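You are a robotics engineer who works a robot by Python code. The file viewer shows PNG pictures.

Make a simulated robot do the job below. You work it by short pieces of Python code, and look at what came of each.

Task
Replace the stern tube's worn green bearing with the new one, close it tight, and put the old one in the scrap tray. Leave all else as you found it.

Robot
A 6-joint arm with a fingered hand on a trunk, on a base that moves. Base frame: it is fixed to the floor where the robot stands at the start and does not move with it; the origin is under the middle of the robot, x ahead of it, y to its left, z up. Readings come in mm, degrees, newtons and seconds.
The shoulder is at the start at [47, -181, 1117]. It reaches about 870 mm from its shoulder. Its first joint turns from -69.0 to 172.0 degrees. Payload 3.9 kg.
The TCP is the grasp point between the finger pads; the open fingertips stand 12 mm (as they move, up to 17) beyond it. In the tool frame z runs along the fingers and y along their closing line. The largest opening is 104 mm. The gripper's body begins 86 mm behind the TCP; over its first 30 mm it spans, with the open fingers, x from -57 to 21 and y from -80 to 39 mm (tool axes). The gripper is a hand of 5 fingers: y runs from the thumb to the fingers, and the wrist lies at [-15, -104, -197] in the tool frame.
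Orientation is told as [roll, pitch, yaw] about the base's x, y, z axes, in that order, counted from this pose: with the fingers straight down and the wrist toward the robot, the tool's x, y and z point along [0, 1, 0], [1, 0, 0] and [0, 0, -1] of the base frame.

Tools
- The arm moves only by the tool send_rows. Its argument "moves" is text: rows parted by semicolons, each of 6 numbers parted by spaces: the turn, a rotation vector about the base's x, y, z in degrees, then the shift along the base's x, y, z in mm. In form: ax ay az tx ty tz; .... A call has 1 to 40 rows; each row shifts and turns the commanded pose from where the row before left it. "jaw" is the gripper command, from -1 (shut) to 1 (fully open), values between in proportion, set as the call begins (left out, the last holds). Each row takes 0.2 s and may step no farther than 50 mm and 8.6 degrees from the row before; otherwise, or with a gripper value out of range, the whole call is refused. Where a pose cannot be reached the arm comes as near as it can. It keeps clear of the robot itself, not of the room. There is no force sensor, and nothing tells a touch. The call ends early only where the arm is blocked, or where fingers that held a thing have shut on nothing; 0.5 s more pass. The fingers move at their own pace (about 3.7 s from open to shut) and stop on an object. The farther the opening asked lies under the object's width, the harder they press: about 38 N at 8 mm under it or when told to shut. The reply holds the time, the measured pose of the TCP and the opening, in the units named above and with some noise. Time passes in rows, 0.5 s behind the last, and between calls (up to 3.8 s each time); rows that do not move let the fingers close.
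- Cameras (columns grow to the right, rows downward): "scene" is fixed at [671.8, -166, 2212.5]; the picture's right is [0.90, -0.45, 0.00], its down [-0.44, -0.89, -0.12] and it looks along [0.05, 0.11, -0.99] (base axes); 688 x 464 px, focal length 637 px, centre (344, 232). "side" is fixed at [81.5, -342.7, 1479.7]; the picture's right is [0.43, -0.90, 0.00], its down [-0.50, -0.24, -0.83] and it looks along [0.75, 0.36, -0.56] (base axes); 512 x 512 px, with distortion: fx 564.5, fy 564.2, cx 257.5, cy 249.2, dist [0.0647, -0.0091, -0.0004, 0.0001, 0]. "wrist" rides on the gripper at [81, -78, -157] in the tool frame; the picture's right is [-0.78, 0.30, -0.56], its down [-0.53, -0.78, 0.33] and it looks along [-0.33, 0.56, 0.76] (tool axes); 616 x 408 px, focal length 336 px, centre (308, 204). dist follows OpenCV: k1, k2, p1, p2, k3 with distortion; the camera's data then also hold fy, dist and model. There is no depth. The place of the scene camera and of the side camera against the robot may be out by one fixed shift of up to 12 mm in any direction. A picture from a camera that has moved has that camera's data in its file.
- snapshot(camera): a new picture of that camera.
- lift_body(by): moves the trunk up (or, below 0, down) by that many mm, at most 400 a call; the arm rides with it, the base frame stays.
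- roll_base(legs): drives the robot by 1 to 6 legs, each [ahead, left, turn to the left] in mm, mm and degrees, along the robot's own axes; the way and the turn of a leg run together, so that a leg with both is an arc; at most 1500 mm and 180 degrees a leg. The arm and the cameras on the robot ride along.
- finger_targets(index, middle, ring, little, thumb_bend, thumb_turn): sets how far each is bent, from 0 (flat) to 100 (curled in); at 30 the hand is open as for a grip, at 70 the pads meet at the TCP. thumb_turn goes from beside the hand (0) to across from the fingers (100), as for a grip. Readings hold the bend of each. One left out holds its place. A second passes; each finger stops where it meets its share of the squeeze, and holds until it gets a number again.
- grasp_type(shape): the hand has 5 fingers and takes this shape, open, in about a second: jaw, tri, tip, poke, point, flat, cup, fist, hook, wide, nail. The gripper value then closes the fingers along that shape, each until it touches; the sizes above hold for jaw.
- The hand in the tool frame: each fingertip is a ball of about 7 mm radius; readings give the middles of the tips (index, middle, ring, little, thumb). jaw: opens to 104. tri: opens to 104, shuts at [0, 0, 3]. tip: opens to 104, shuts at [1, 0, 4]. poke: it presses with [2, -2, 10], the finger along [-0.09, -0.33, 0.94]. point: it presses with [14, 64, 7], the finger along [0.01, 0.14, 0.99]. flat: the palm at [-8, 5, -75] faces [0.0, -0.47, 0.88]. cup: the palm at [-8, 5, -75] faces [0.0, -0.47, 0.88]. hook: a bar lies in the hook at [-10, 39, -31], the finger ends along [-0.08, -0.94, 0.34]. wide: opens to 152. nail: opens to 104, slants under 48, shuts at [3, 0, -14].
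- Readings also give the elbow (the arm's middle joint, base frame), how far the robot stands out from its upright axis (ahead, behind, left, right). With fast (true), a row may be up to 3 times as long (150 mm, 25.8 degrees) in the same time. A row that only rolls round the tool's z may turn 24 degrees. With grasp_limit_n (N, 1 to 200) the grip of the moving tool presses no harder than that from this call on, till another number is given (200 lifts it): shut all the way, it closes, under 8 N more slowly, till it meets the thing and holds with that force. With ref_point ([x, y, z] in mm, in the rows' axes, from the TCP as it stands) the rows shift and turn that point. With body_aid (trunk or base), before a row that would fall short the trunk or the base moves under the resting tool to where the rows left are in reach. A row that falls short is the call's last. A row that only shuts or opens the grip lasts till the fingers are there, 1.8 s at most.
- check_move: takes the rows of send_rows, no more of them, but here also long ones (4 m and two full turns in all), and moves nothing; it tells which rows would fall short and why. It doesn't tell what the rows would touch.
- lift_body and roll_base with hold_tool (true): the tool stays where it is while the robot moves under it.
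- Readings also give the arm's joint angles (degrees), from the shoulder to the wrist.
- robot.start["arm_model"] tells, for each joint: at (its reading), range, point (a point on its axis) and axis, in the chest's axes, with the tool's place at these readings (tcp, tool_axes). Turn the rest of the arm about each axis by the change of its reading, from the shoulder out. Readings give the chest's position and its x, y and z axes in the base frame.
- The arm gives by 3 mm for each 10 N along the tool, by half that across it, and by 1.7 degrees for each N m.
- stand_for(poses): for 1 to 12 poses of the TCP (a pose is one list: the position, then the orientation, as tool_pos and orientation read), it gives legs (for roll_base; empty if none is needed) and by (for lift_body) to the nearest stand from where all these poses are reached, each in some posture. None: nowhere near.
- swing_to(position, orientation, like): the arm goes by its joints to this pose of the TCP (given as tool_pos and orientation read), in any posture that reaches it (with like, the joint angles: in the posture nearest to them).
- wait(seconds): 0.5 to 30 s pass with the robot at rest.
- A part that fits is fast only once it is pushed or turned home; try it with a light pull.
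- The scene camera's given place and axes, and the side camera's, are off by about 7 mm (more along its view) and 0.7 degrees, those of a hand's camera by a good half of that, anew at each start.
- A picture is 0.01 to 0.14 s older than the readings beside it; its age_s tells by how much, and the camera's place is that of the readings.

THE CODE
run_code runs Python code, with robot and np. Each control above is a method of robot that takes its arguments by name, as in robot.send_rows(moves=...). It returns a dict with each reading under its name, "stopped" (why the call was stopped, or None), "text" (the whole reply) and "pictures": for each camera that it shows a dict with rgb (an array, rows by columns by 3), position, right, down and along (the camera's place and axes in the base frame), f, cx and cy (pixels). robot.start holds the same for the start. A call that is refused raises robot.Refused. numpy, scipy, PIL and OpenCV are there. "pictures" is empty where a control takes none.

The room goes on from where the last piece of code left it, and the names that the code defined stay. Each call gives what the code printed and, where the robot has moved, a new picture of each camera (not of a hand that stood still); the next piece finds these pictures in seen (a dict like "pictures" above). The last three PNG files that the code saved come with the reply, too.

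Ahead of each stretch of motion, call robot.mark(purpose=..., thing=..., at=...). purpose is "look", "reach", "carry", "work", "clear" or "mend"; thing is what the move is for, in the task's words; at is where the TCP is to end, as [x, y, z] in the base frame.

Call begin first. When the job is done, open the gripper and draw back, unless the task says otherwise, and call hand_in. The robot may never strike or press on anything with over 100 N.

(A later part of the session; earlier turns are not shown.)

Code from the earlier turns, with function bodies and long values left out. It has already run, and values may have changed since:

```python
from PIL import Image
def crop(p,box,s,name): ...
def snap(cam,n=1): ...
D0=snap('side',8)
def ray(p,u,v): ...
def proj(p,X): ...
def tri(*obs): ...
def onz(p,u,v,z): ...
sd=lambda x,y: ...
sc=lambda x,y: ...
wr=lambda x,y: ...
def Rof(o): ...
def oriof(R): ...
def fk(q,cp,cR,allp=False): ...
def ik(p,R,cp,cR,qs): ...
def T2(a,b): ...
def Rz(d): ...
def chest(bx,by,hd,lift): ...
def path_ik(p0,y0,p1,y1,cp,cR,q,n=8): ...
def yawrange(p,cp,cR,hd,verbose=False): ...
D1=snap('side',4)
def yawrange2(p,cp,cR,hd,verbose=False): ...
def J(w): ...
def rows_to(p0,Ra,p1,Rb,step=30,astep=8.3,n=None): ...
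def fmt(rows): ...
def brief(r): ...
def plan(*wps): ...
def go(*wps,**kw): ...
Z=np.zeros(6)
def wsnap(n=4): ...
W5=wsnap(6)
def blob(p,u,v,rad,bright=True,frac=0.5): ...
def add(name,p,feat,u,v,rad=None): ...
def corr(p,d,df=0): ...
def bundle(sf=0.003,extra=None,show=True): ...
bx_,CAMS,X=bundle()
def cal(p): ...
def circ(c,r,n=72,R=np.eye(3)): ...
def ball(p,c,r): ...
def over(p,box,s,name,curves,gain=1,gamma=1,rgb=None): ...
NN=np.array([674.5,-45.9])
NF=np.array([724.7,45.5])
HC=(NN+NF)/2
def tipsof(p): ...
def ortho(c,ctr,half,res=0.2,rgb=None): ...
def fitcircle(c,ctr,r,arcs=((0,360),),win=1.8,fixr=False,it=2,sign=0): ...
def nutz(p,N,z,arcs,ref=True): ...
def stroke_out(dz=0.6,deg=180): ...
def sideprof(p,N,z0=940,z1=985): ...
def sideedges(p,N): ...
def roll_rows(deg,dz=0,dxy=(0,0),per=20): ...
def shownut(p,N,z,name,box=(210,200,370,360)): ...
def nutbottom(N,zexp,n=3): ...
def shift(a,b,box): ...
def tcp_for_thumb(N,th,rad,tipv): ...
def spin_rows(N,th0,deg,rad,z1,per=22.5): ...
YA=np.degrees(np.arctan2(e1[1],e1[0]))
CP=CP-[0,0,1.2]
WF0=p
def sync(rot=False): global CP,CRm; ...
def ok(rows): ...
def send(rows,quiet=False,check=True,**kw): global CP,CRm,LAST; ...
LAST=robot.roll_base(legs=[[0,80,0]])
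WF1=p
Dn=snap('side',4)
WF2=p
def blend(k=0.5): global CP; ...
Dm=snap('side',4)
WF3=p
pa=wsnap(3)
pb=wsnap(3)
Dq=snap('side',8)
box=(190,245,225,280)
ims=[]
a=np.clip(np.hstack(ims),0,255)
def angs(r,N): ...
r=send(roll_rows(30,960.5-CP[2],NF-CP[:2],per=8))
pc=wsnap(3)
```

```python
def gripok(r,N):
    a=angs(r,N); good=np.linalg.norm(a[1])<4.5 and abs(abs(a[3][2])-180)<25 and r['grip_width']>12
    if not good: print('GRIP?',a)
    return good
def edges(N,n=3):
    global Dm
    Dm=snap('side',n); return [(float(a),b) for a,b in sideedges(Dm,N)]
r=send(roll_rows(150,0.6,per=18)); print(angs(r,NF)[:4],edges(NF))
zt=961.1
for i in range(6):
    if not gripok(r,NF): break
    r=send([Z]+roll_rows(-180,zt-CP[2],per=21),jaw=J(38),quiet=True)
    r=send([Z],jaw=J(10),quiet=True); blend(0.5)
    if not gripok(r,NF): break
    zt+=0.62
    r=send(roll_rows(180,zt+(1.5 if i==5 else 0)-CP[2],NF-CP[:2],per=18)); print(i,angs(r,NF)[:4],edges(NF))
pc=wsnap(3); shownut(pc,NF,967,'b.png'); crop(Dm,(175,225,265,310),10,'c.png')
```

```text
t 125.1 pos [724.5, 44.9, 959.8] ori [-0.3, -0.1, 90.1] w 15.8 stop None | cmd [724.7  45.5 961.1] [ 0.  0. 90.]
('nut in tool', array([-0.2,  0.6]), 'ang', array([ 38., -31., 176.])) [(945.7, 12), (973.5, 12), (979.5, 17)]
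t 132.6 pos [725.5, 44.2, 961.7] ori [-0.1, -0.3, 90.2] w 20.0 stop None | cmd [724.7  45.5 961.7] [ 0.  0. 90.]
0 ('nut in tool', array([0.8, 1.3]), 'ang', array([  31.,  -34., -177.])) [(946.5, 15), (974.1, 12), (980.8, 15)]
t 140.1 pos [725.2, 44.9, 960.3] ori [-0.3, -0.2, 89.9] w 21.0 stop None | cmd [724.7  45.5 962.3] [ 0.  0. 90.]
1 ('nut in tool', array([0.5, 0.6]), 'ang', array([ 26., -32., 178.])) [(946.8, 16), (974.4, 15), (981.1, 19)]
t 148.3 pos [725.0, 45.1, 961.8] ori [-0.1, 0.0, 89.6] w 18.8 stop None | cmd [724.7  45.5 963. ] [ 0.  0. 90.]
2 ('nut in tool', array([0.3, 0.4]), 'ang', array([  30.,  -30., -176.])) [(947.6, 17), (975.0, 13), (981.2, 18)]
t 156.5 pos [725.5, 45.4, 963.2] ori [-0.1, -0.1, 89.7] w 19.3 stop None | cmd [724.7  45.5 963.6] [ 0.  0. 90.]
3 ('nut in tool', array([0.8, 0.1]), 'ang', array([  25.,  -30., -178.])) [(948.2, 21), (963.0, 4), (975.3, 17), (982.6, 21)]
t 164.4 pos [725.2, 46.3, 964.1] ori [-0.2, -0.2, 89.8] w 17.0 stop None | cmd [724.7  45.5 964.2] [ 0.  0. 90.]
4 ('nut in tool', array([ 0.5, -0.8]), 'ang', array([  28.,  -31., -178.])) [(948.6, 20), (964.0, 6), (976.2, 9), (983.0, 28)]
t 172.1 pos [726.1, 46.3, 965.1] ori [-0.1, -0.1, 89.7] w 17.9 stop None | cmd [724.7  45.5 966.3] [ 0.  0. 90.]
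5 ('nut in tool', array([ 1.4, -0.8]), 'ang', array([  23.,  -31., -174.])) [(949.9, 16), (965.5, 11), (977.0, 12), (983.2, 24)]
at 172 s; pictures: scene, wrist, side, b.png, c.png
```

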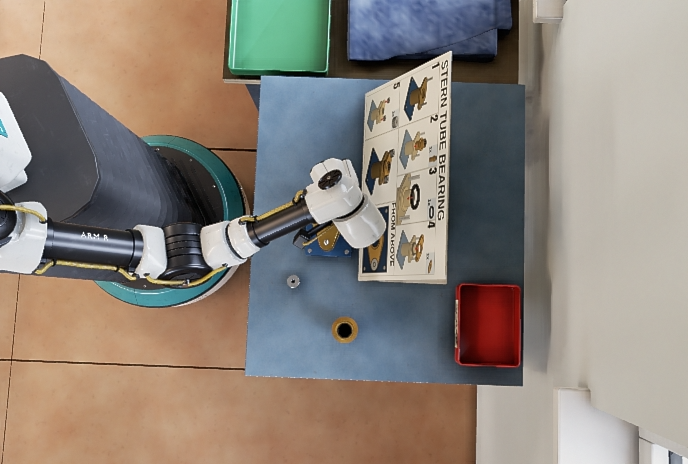

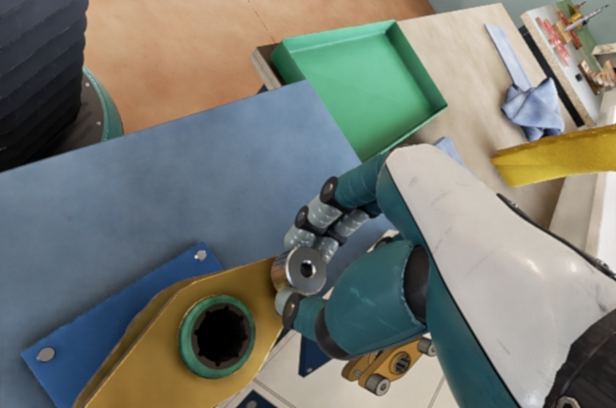

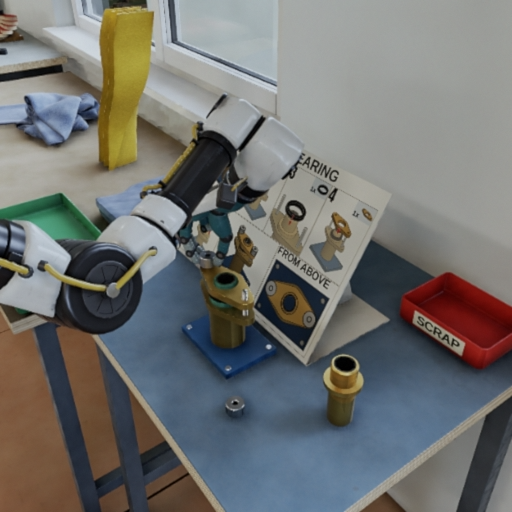

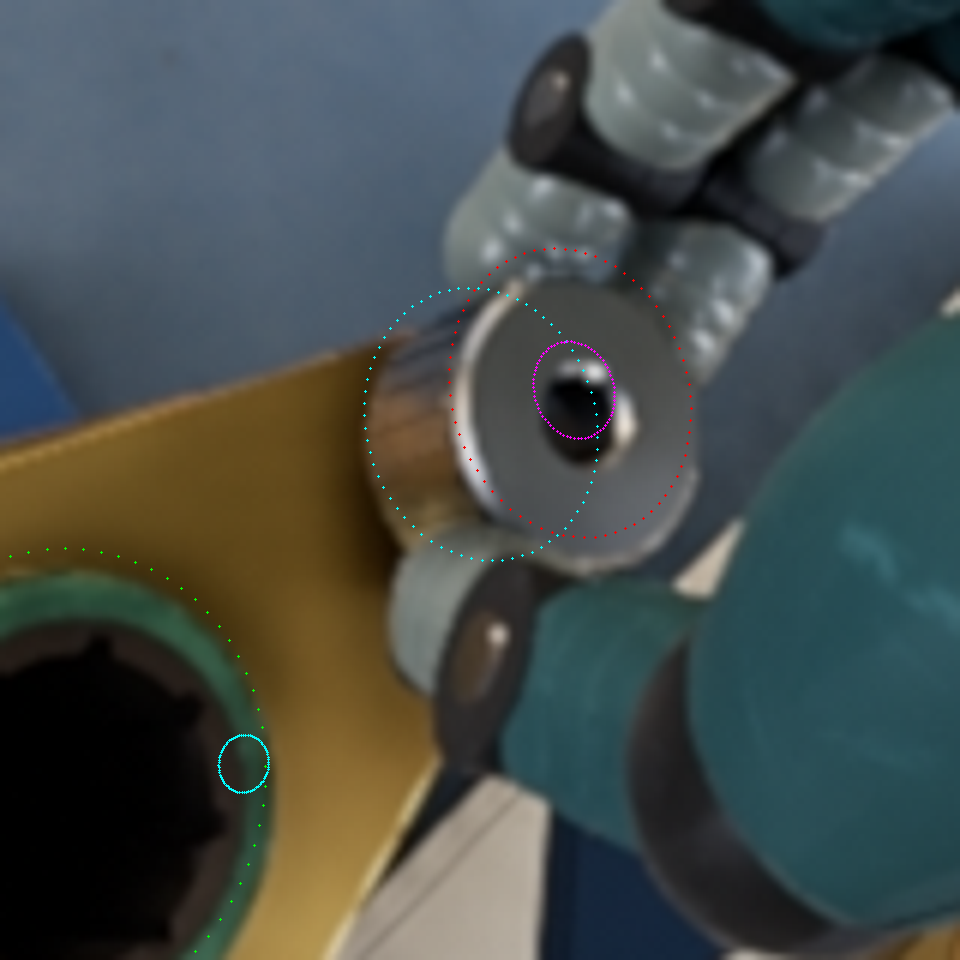

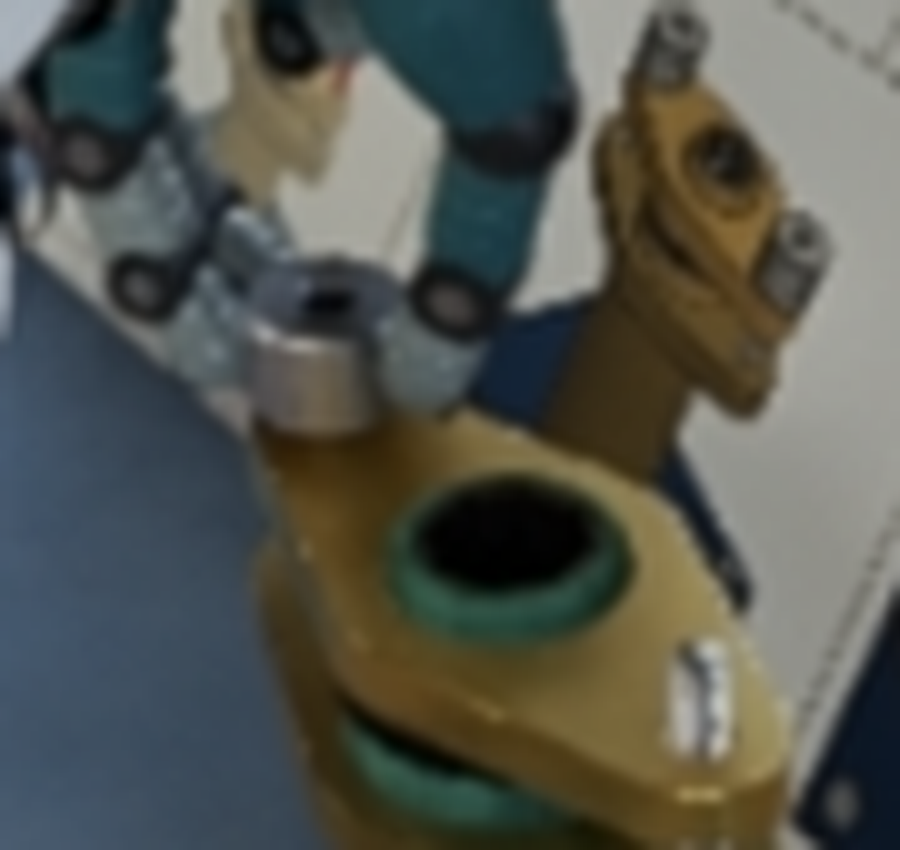

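```python
r=send([np.array([0,0,1.5,0,0,1.5])]*2); print(angs(r,NF),edges(NF)); crop(Dm,(175,225,265,310),10,'c.png')
```

```text
t 172.8 pos [724.1, 44.8, 966.7] ori [0.2, -0.2, 92.6] w 17.7 stop None | cmd [724.7  45.5 969.3] [ 0.  0. 93.]
('nut in tool', array([-0.6,  0.7]), 'ang', array([ 31., -27., 179.]), 'rad', array([18.4, 17.4, 18.8]), [[8.7, 16.5, 4.0], [-8.6, 16.1, 4.7], [-0.3, -18.1, 2.8]], [63.0, 63.0, 100.0, 100.0, 62.0, 100.0]) [(949.9, 16), (965.5, 13), (976.9, 13), (983.2, 24)]
at 173 s; pictures: scene, wrist, side, c.png
```

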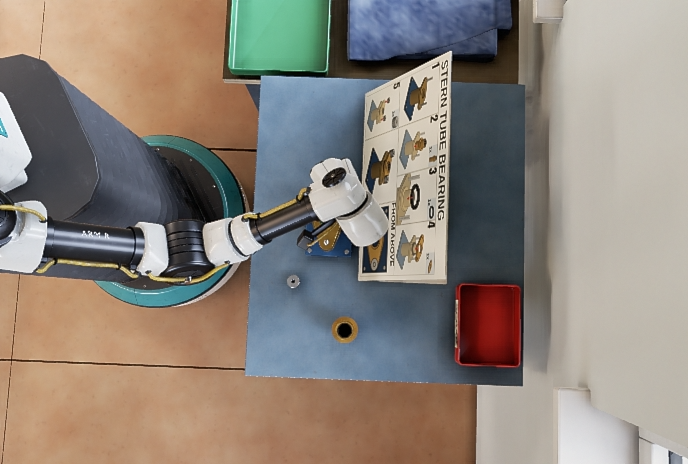

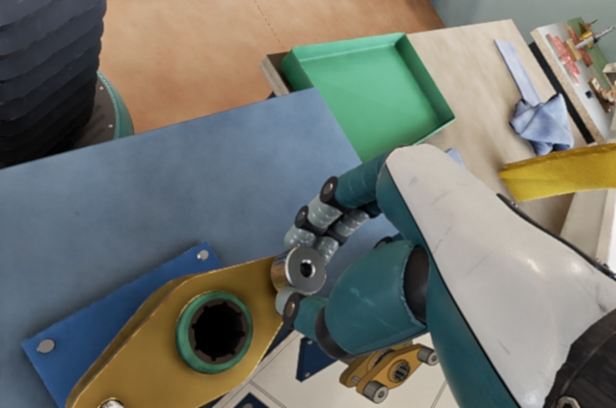

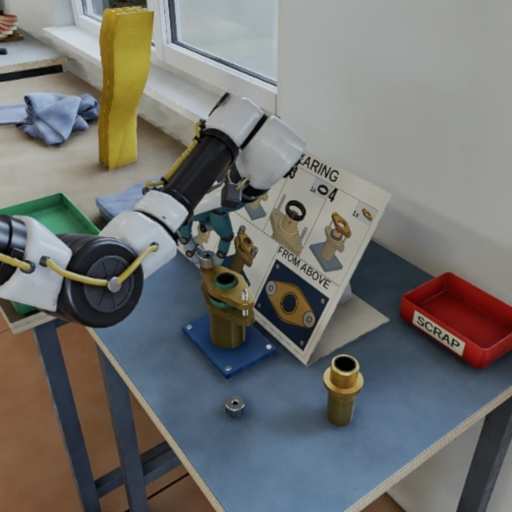

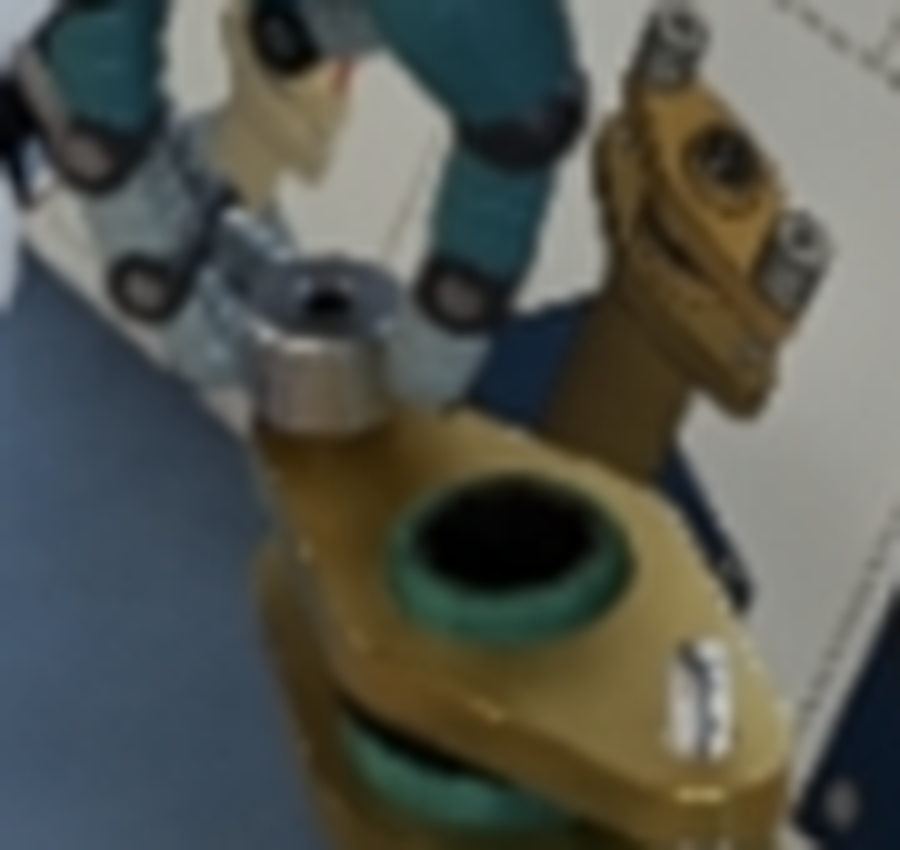

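```python
r=send([Z]+roll_rows(-183,964.6-CP[2],per=21),jaw=J(38))
r=send([Z],jaw=J(10)); blend(0.5); print(angs(r,NF))
if gripok(r,NF):
    rows=roll_rows(165,965.3-CP[2],NF-CP[:2],per=18)
    for k in (1,2,3): rows[-k]=rows[-k]+np.array([0,0,0,0,0,1.4])
    r=send(rows); print(angs(r,NF),edges(NF)); crop(Dm,(175,225,265,310),10,'c.png')
```

```text
t 176.3 pos [723.7, 44.4, 965.5] ori [0.1, -0.1, -90.1] w 38.6 stop None | cmd [724.7  45.5 964.6] [  0.   0. -90.]
t 177.5 pos [724.7, 46.5, 964.7] ori [0.1, 0.0, -90.1] w 20.1 stop None | cmd [724.7  45.5 964.6] [  0.   0. -90.]
('nut in tool', array([0., 1.]), 'ang', array([  32.,  -33., -179.]), 'rad', array([18.1, 17.2, 19.6]), [[9.5, 16.4, 3.4], [-9.3, 15.5, 2.6], [-0.2, -18.6, 2.9]], [63.0, 64.0, 98.0, 100.0, 62.0, 100.0])
t 180.2 pos [724.5, 44.6, 971.3] ori [-0.2, -0.2, 74.9] w 19.8 stop None | cmd [724.7  45.5 969.5] [ 0.  0. 75.]
('nut in tool', array([0. , 0.9]), 'ang', array([  31.,  -30., -179.]), 'rad', array([18.1, 17.8, 19.5]), [[9.3, 16.5, 4.0], [-8.9, 16.3, 4.0], [-0.2, -18.6, 2.9]], [63.0, 63.0, 100.0, 100.0, 62.0, 100.0]) [(950.5, 8), (954.1, 6), (969.8, 10), (982.8, 15)]
at 180 s; pictures: scene, wrist, side, c.png
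```

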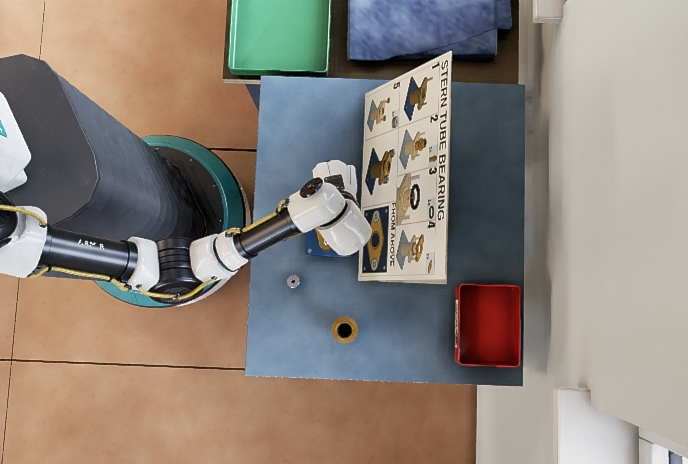

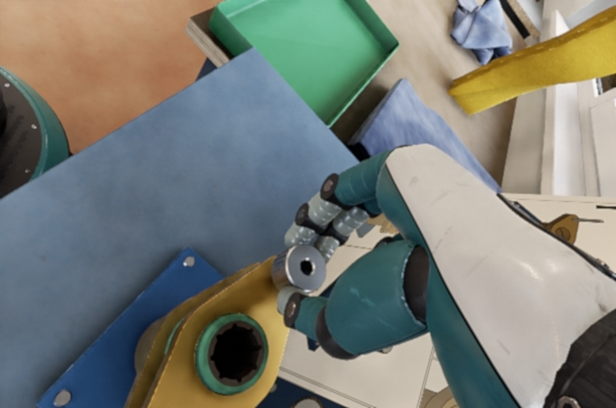

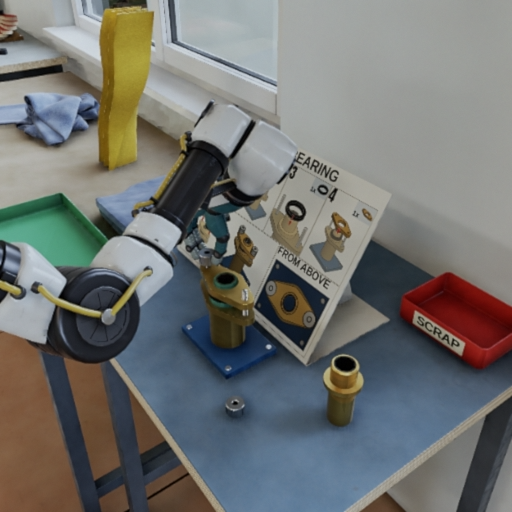

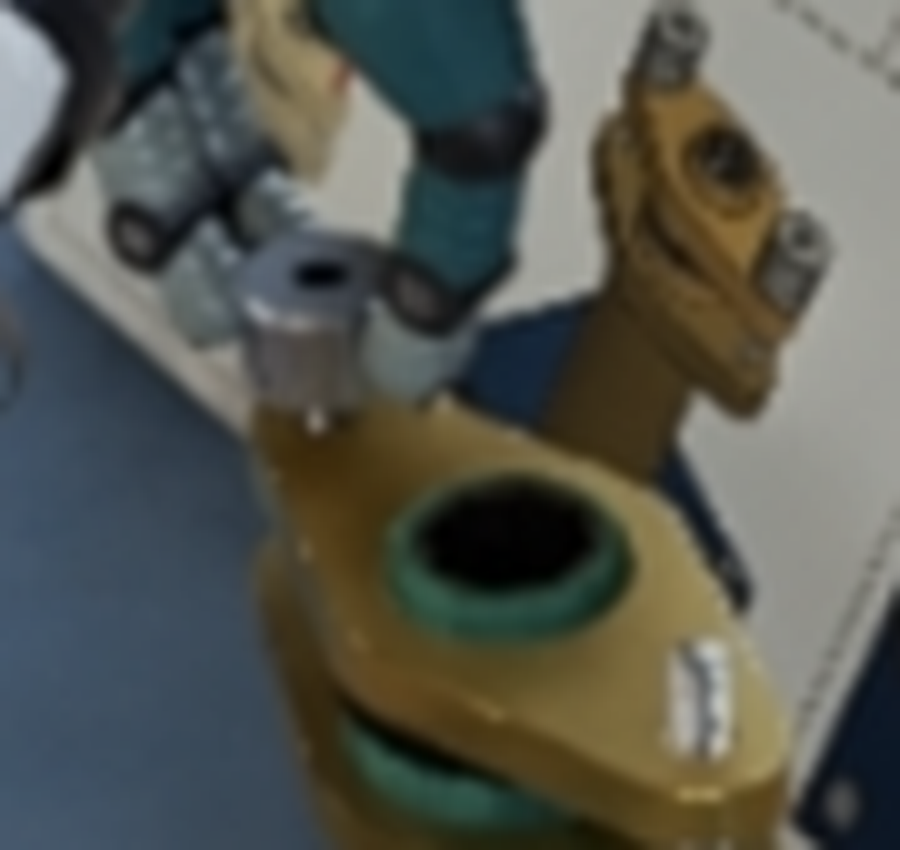

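```python
blend(0.5)
PN2=T2(-55,150)
wps=[([*NF,988],68,6),([*T2(-25,105),986],50,22),([*T2(-52,145),935],32,30),([*PN2,850],20,30),([*PN2,841],20,5)]
print(ok(plan(*wps)))
robot.mark(purpose="carry",thing="far nut, to the bench",at=[*PN2,835])
r=go(*wps); blend(0.7)
r=go(([*PN2,835.3],20,3))
robot.mark(purpose="clear",thing="far nut",at=[*PN2,860])
r=send([Z],jaw=J(40)); WN2b=wsnap(3); shownut(WN2b,PN2,837.7,'a.png')
```

```text
(True, 'every row is in reach')
t 183.3 pos [722.1, 157.5, 841.7] ori [0.3, 0.1, 19.8] w 19.8 stop None | cmd [723.6 157.8 841. ] [ 0.  0. 20.]
t 184.4 pos [723.0, 158.0, 835.2] ori [0.2, 0.0, 19.9] w 20.4 stop None | cmd [723.6 157.8 835.3] [ 0.  0. 20.]
t 186.0 pos [722.9, 158.1, 835.5] ori [0.2, 0.0, 19.9] w 40.3 stop None | cmd [723.6 157.8 835.3] [ 0.  0. 20.]
at 186 s; pictures: scene, wrist, side, a.png
```

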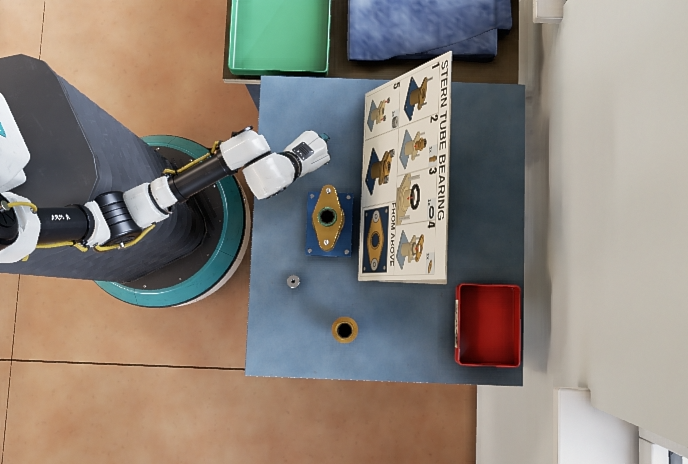

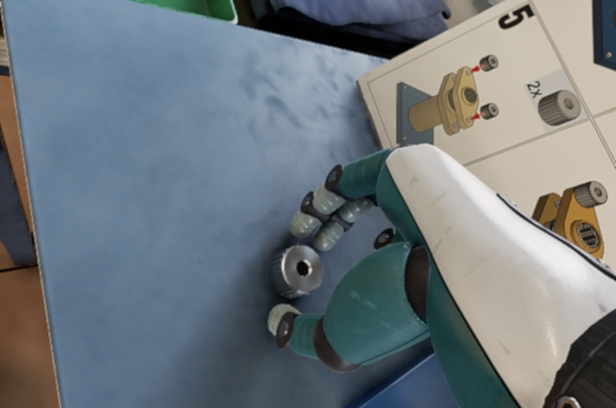

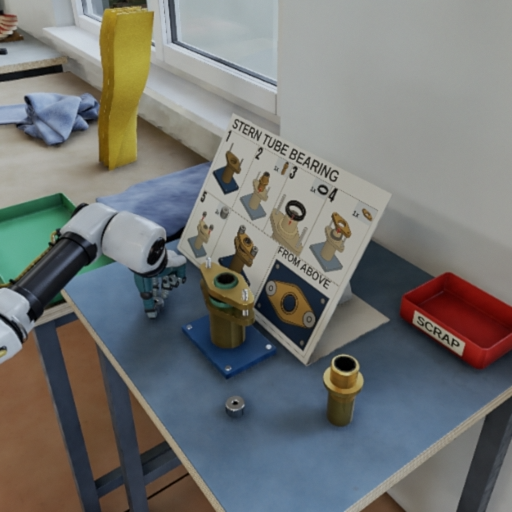

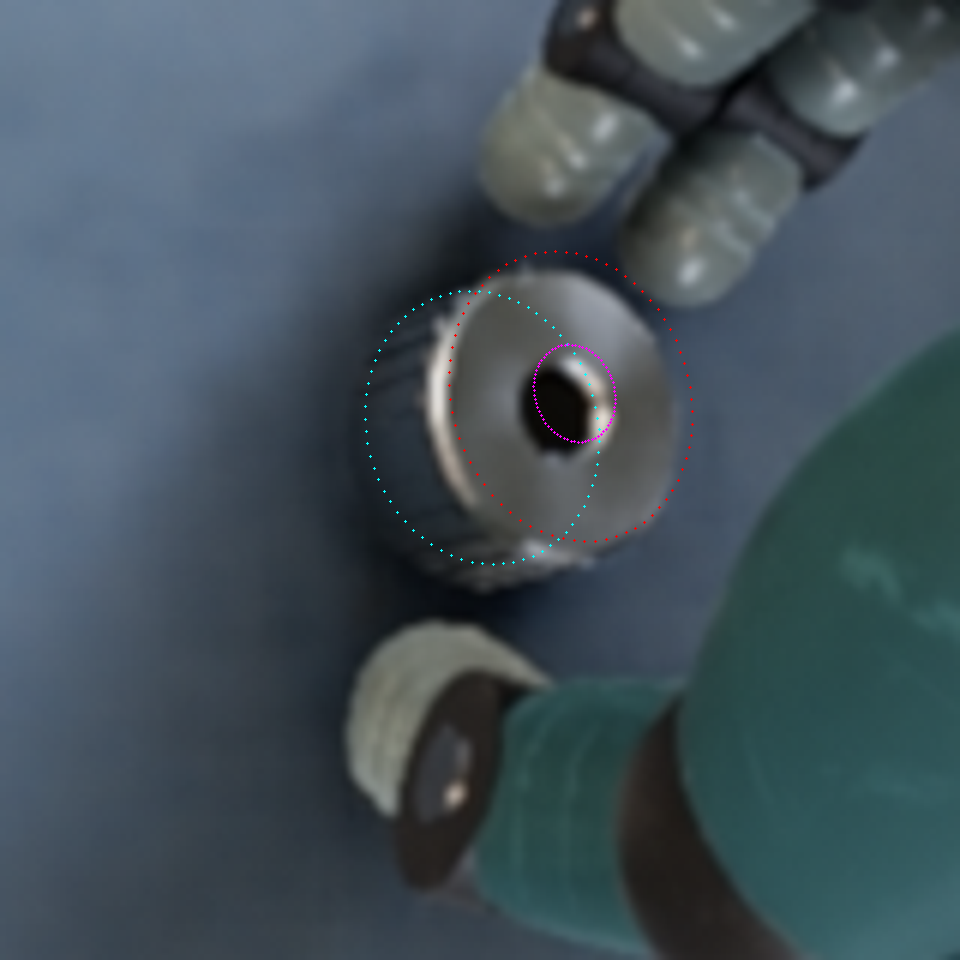

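```python
from scipy.spatial import ConvexHull
def gland(c,z,yaw=YA,rc=30,re=12.5,L=52.1,n=160):
    u=np.array([-np.sin(np.radians(yaw)),np.cos(np.radians(yaw)),0]); c=np.r_[c[:2],z]
    P=np.vstack([circ(c,rc),circ(c+L*u,re),circ(c-L*u,re)]); h=P[ConvexHull(P[:,:2]).vertices]; h=np.vstack([h,h[:1]])
    s=np.r_[0,np.cumsum(np.linalg.norm(np.diff(h,axis=0),axis=1))]; t=np.linspace(0,s[-1],n)
    return np.c_[np.interp(t,s,h[:,0]),np.interp(t,s,h[:,1]),np.full(n,z)]
c=cal(WF0)
over(c,(55,115,305,260),6,'a.png',[gland(HC,945),gland(HC,935),circ([*HC,926],27),circ([*HC,950],18.5),circ([*NN,961],3),circ([*NF,962.6],13.4)],gamma=.7)
Dg=snap('side',6)
over(CAMS['D'],(190,250,270,335),12,'b.png',[gland(HC,945),gland(HC,935),circ([*HC,926],27),circ([*HC,950],18.5),gland(HC,921,rc=34,re=14)],gamma=.7,rgb=Dg['rgb'])
crop(np.clip(255*(Dg['rgb']/255)**.6,0,255),(190,250,270,335),12,'c.png')
```

```text
at 186 s; pictures: a.png, b.png, c.png
```

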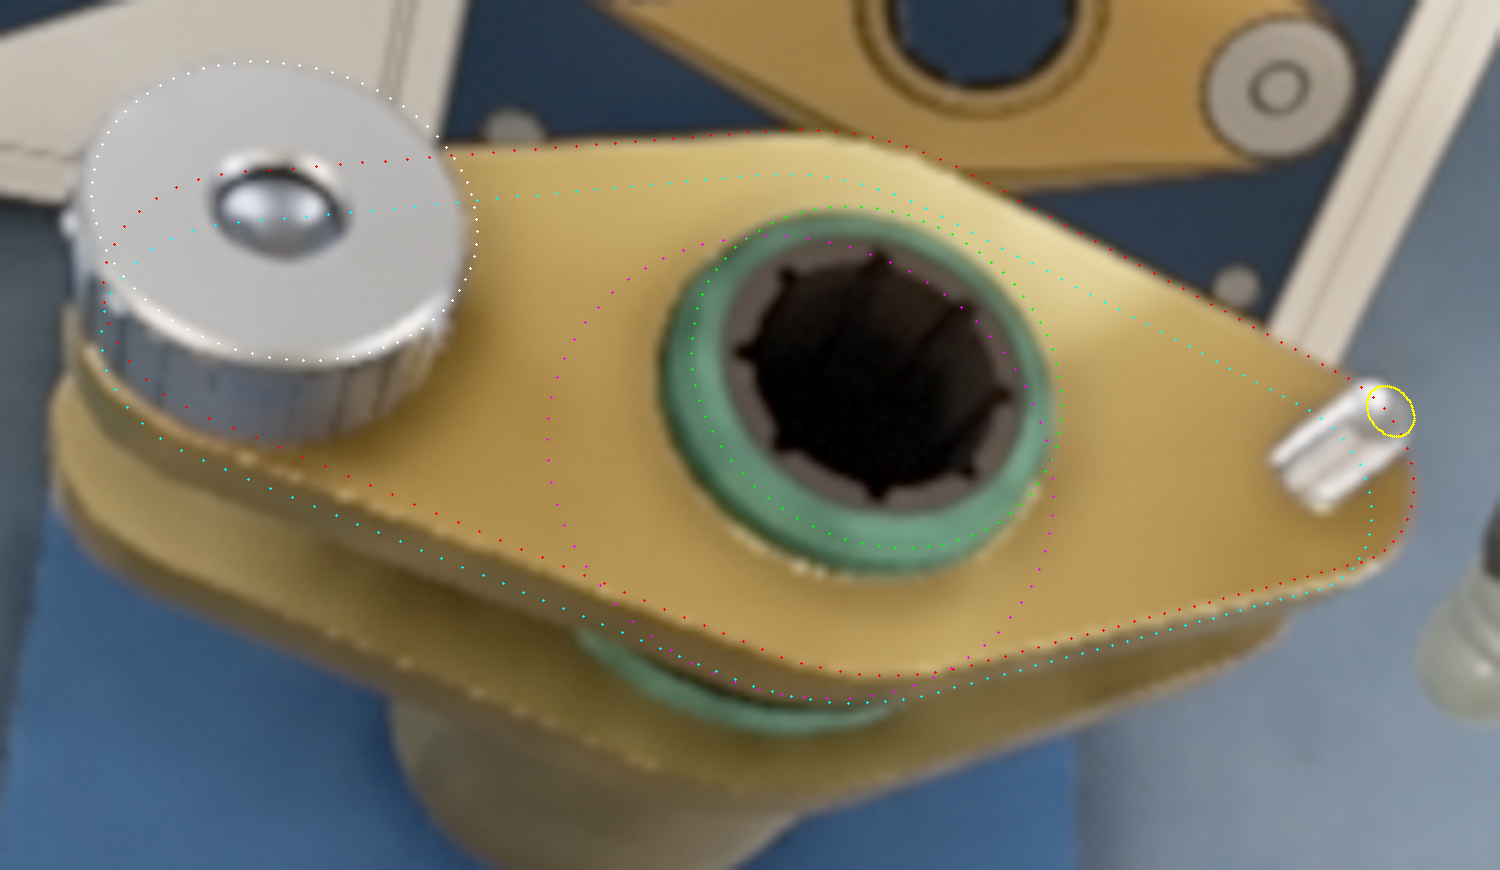

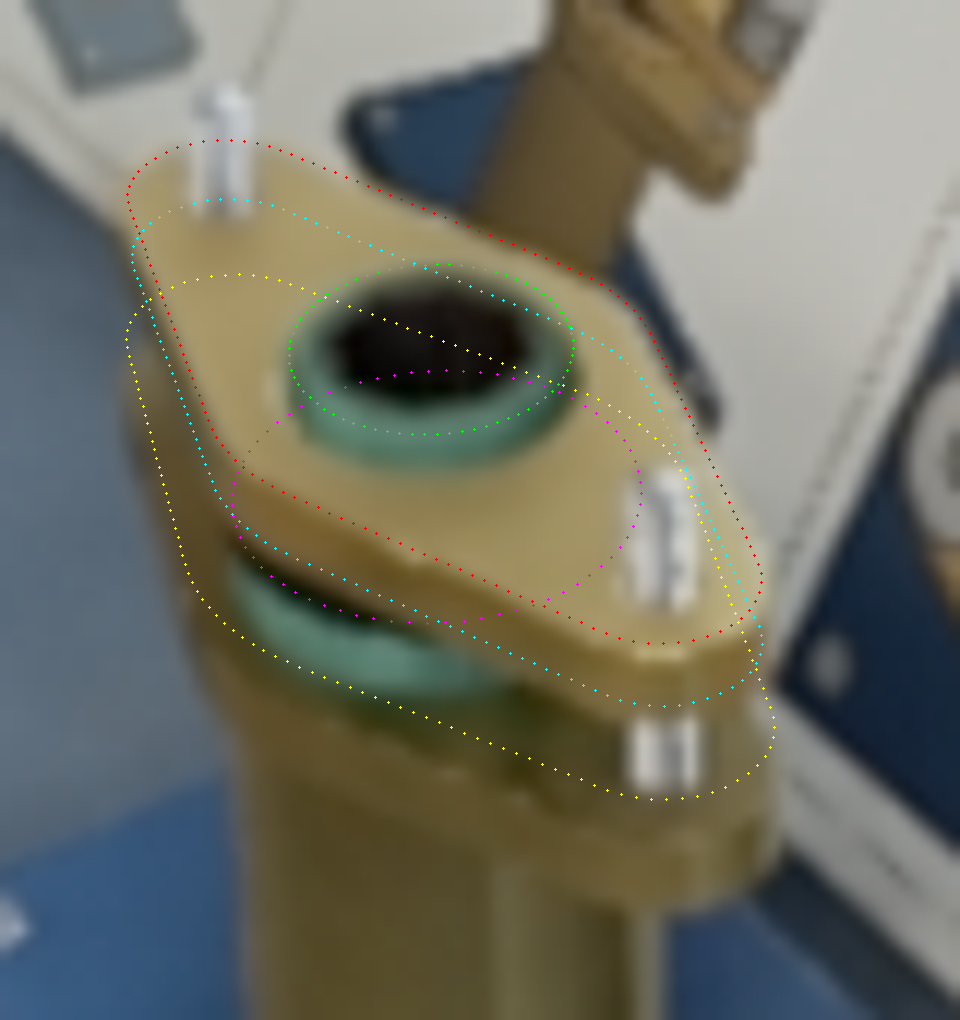

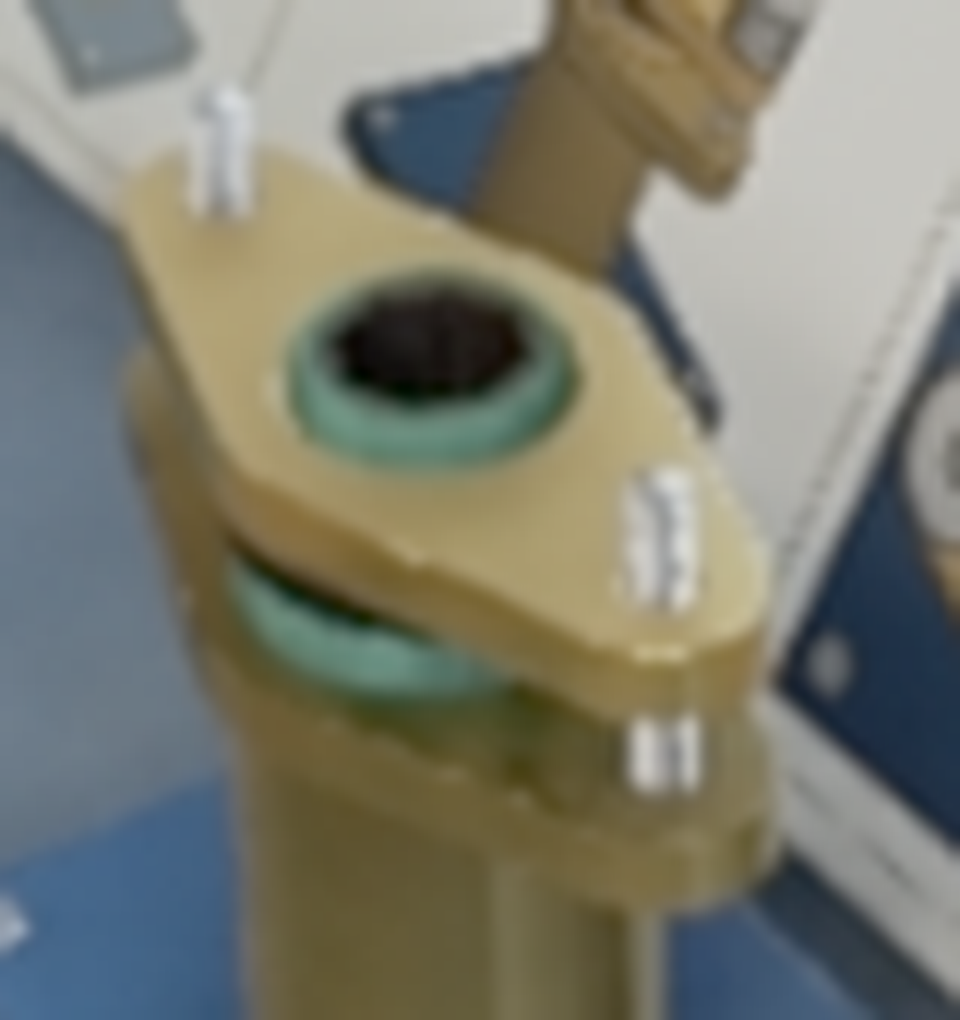

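```python
def onplane_tool(c,u,v,st,ax,val):
    o,d=ray(c,u,v); R=Rof(st['orientation']); o=R.T@(o-np.array(st['tool_pos'])); d=R.T@d
    return (o+d*(val-o[ax])/d[ax]).round(1)
print(onplane_tool(CAMS['D'],236.4,270.7,W5['st'],0,-50),onplane_tool(CAMS['D'],246.4,272.9,W5['st'],0,-35),onplane_tool(CAMS['D'],170+385/7,220+302/7,W5['st'],0,-46))
robot.mark(purpose="reach",thing="gland plate",at=[*HC,942])
blend(0.7)
r=go(([*PN2,865],18,15),([*T2(-50,135),960],2,35),([*T2(-20,60),985],-15,30),([*HC,980],YA,22),([*HC,964],YA,9),jaw=J(74)); print(r['fingertips'])
p=wsnap(3); WG0=p; c=cal(p); t=tipsof(p)
over(c,(130,170,400,408),4,'a.png',[gland(HC,943.5,re=13.5),circ([*HC,949.5],18.5),circ([*NN,961],3),circ([*NF,961],3)]+[ball(c,t[i],7) for i in (0,1,4)])
Dm=snap('side',3); crop(Dm,(180,230,280,335),9,'c.png')
```

```text
[-50.   13.7 -42.7] [-35.   22.2 -31.2] [-46.   -5.8 -47.7]
t 189.1 pos [698.2, -1.5, 964.5] ori [0.2, 0.2, -28.9] w 74.5 stop None | cmd [699.6  -0.2 964. ] [  0.    0.  -28.8]
[[8.8, 44.5, 4.0], [-9.3, 43.7, 4.1], [-25.4, -6.8, -55.2], [-36.3, -7.6, -62.1], [0.1, -44.6, 3.1]]
at 189 s; pictures: scene, wrist, side, a.png, c.png
```

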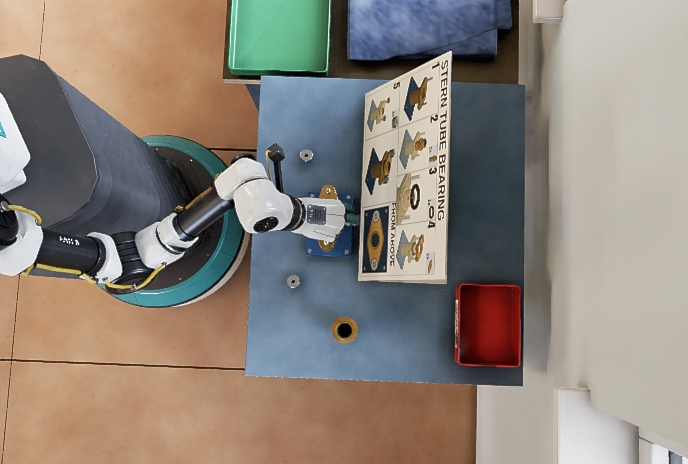

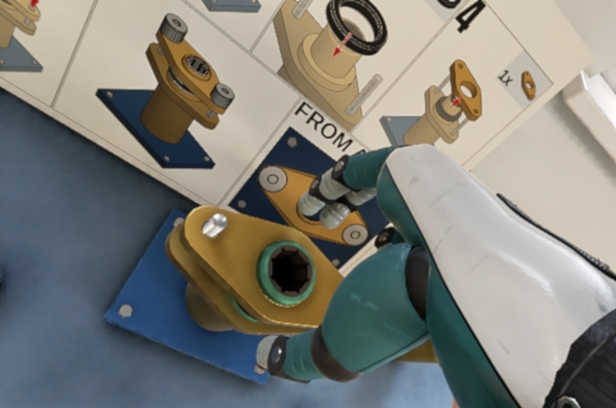

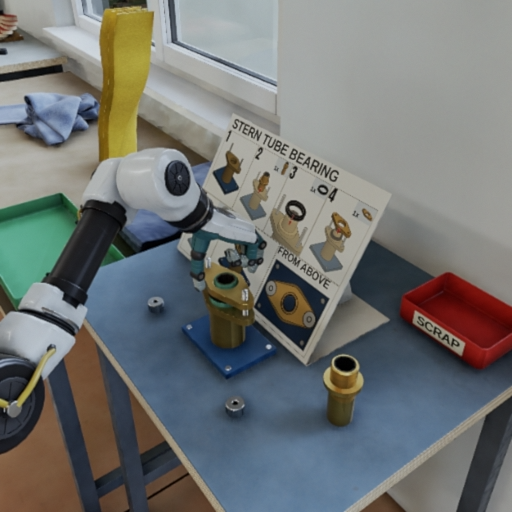

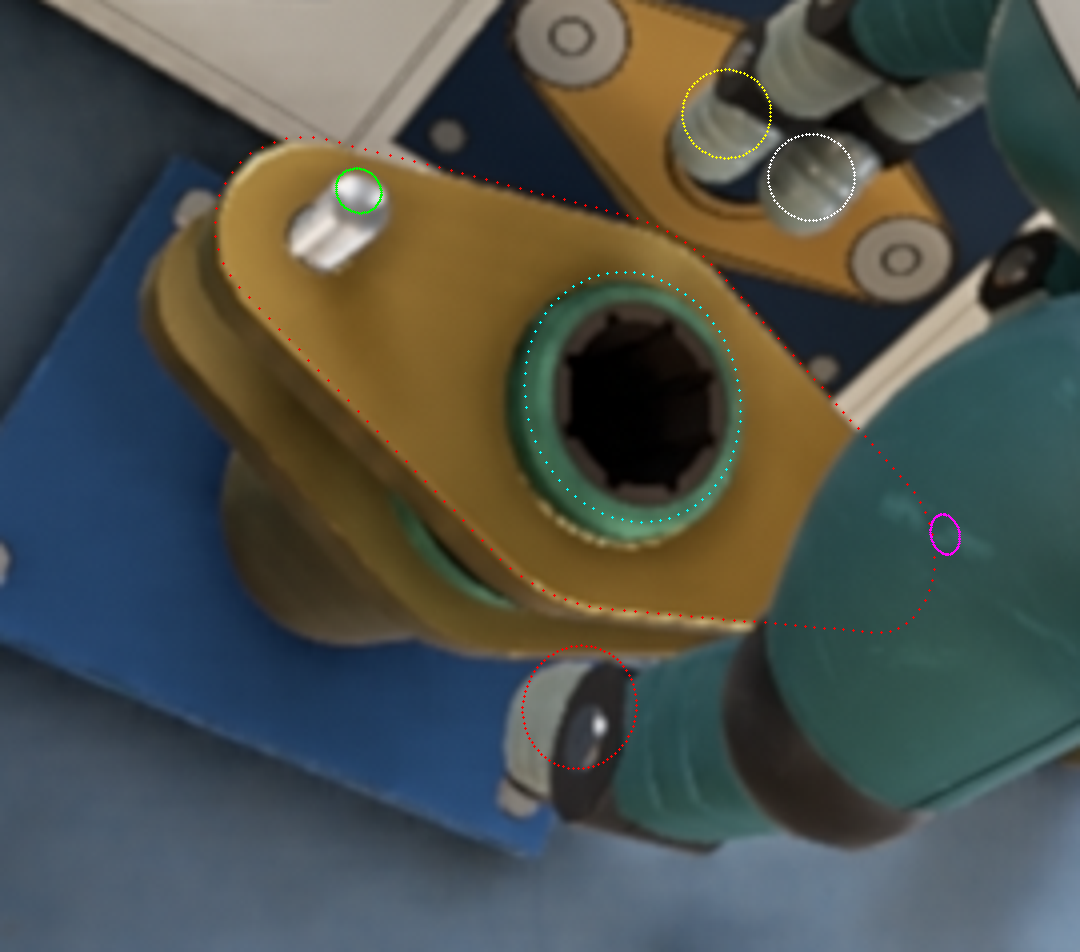

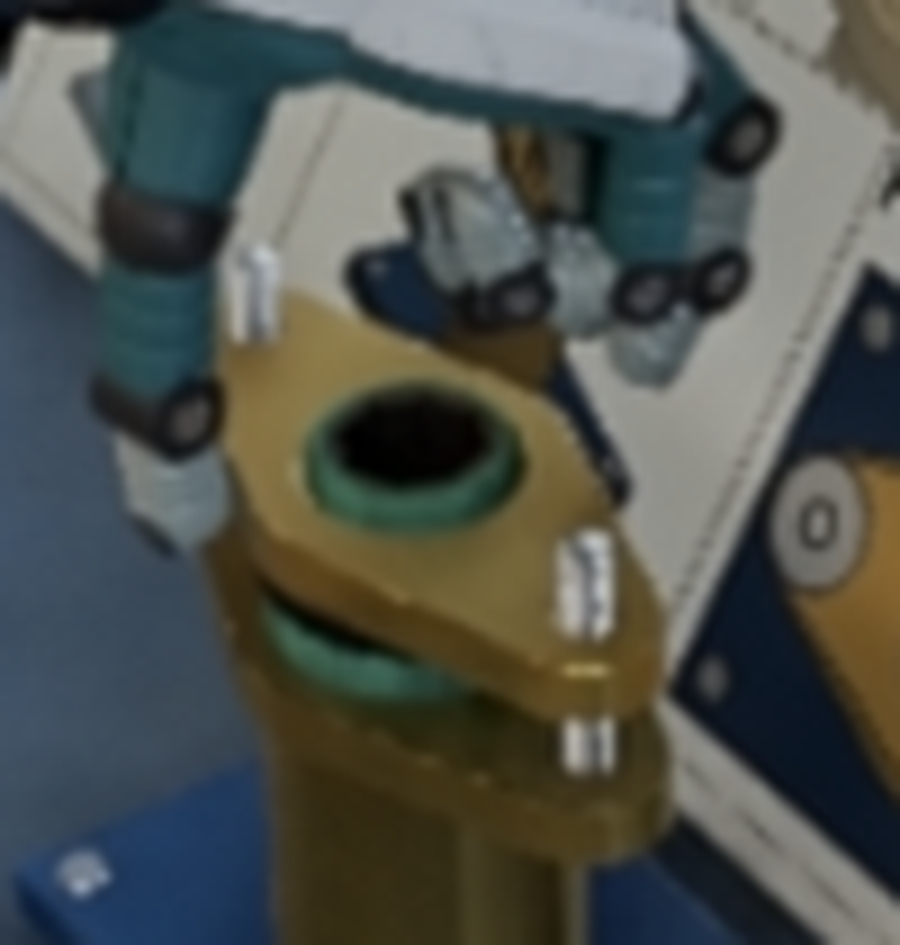

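```python
blend(0.6)
r=go(([*HC,948],YA,8),([*HC,943.2],YA,3),jaw=J(70))
r=send([Z]*2,jaw=J(40),grasp_limit_n=14); print(r['fingertips'])
def showgland(p,ctr,z,name,yaw=YA):
    c=cal(p); t=tipsof(p)
    over(c,(150,150,400,400),4,name,[gland(ctr,z,yaw,re=13.5),circ([*HC,949.5],18.5),circ([*NN,961],3),circ([*NF,961],3)]+[ball(c,t[i],7) for i in (0,1,4)])
WG1=wsnap(3); showgland(WG1,HC,943.5,'a.png')
robot.mark(purpose="carry",thing="gland plate, to the bench",at=[*T2(-90,-235),831])
r=send([np.array([0,0,0,0,0,2.5])]*3); print(r['fingertips'])
WG2=wsnap(3); showgland(WG2,HC,951,'b.png')
Dm=snap('side',3); crop(Dm,(180,230,280,335),9,'c.png')
```

```text
t 190.5 pos [699.8, 1.0, 942.4] ori [0.2, 0.2, -28.9] w 70.5 stop None | cmd [699.6  -0.2 943.2] [  0.    0.  -28.8]
t 191.9 pos [700.0, 1.0, 942.0] ori [0.2, 0.2, -28.9] w 51.0 stop None | cmd [699.6  -0.2 943.2] [  0.    0.  -28.8]
[[9.2, 32.6, 3.7], [-9.2, 33.0, 3.7], [-25.1, -7.1, -62.1], [-35.6, -8.4, -67.9], [0.1, -34.5, 3.3]]
t 193.0 pos [701.5, 1.4, 949.6] ori [0.2, 0.2, -28.9] w 50.3 stop None | cmd [699.6  -0.2 950.7] [  0.    0.  -28.8]
[[9.2, 32.6, 3.7], [-9.2, 33.0, 3.7], [-25.1, -5.0, -64.8], [-37.3, -4.9, -70.5], [0.3, -35.3, 3.3]]
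at 193 s; pictures: scene, wrist, side, a.png, b.png, c.png
```

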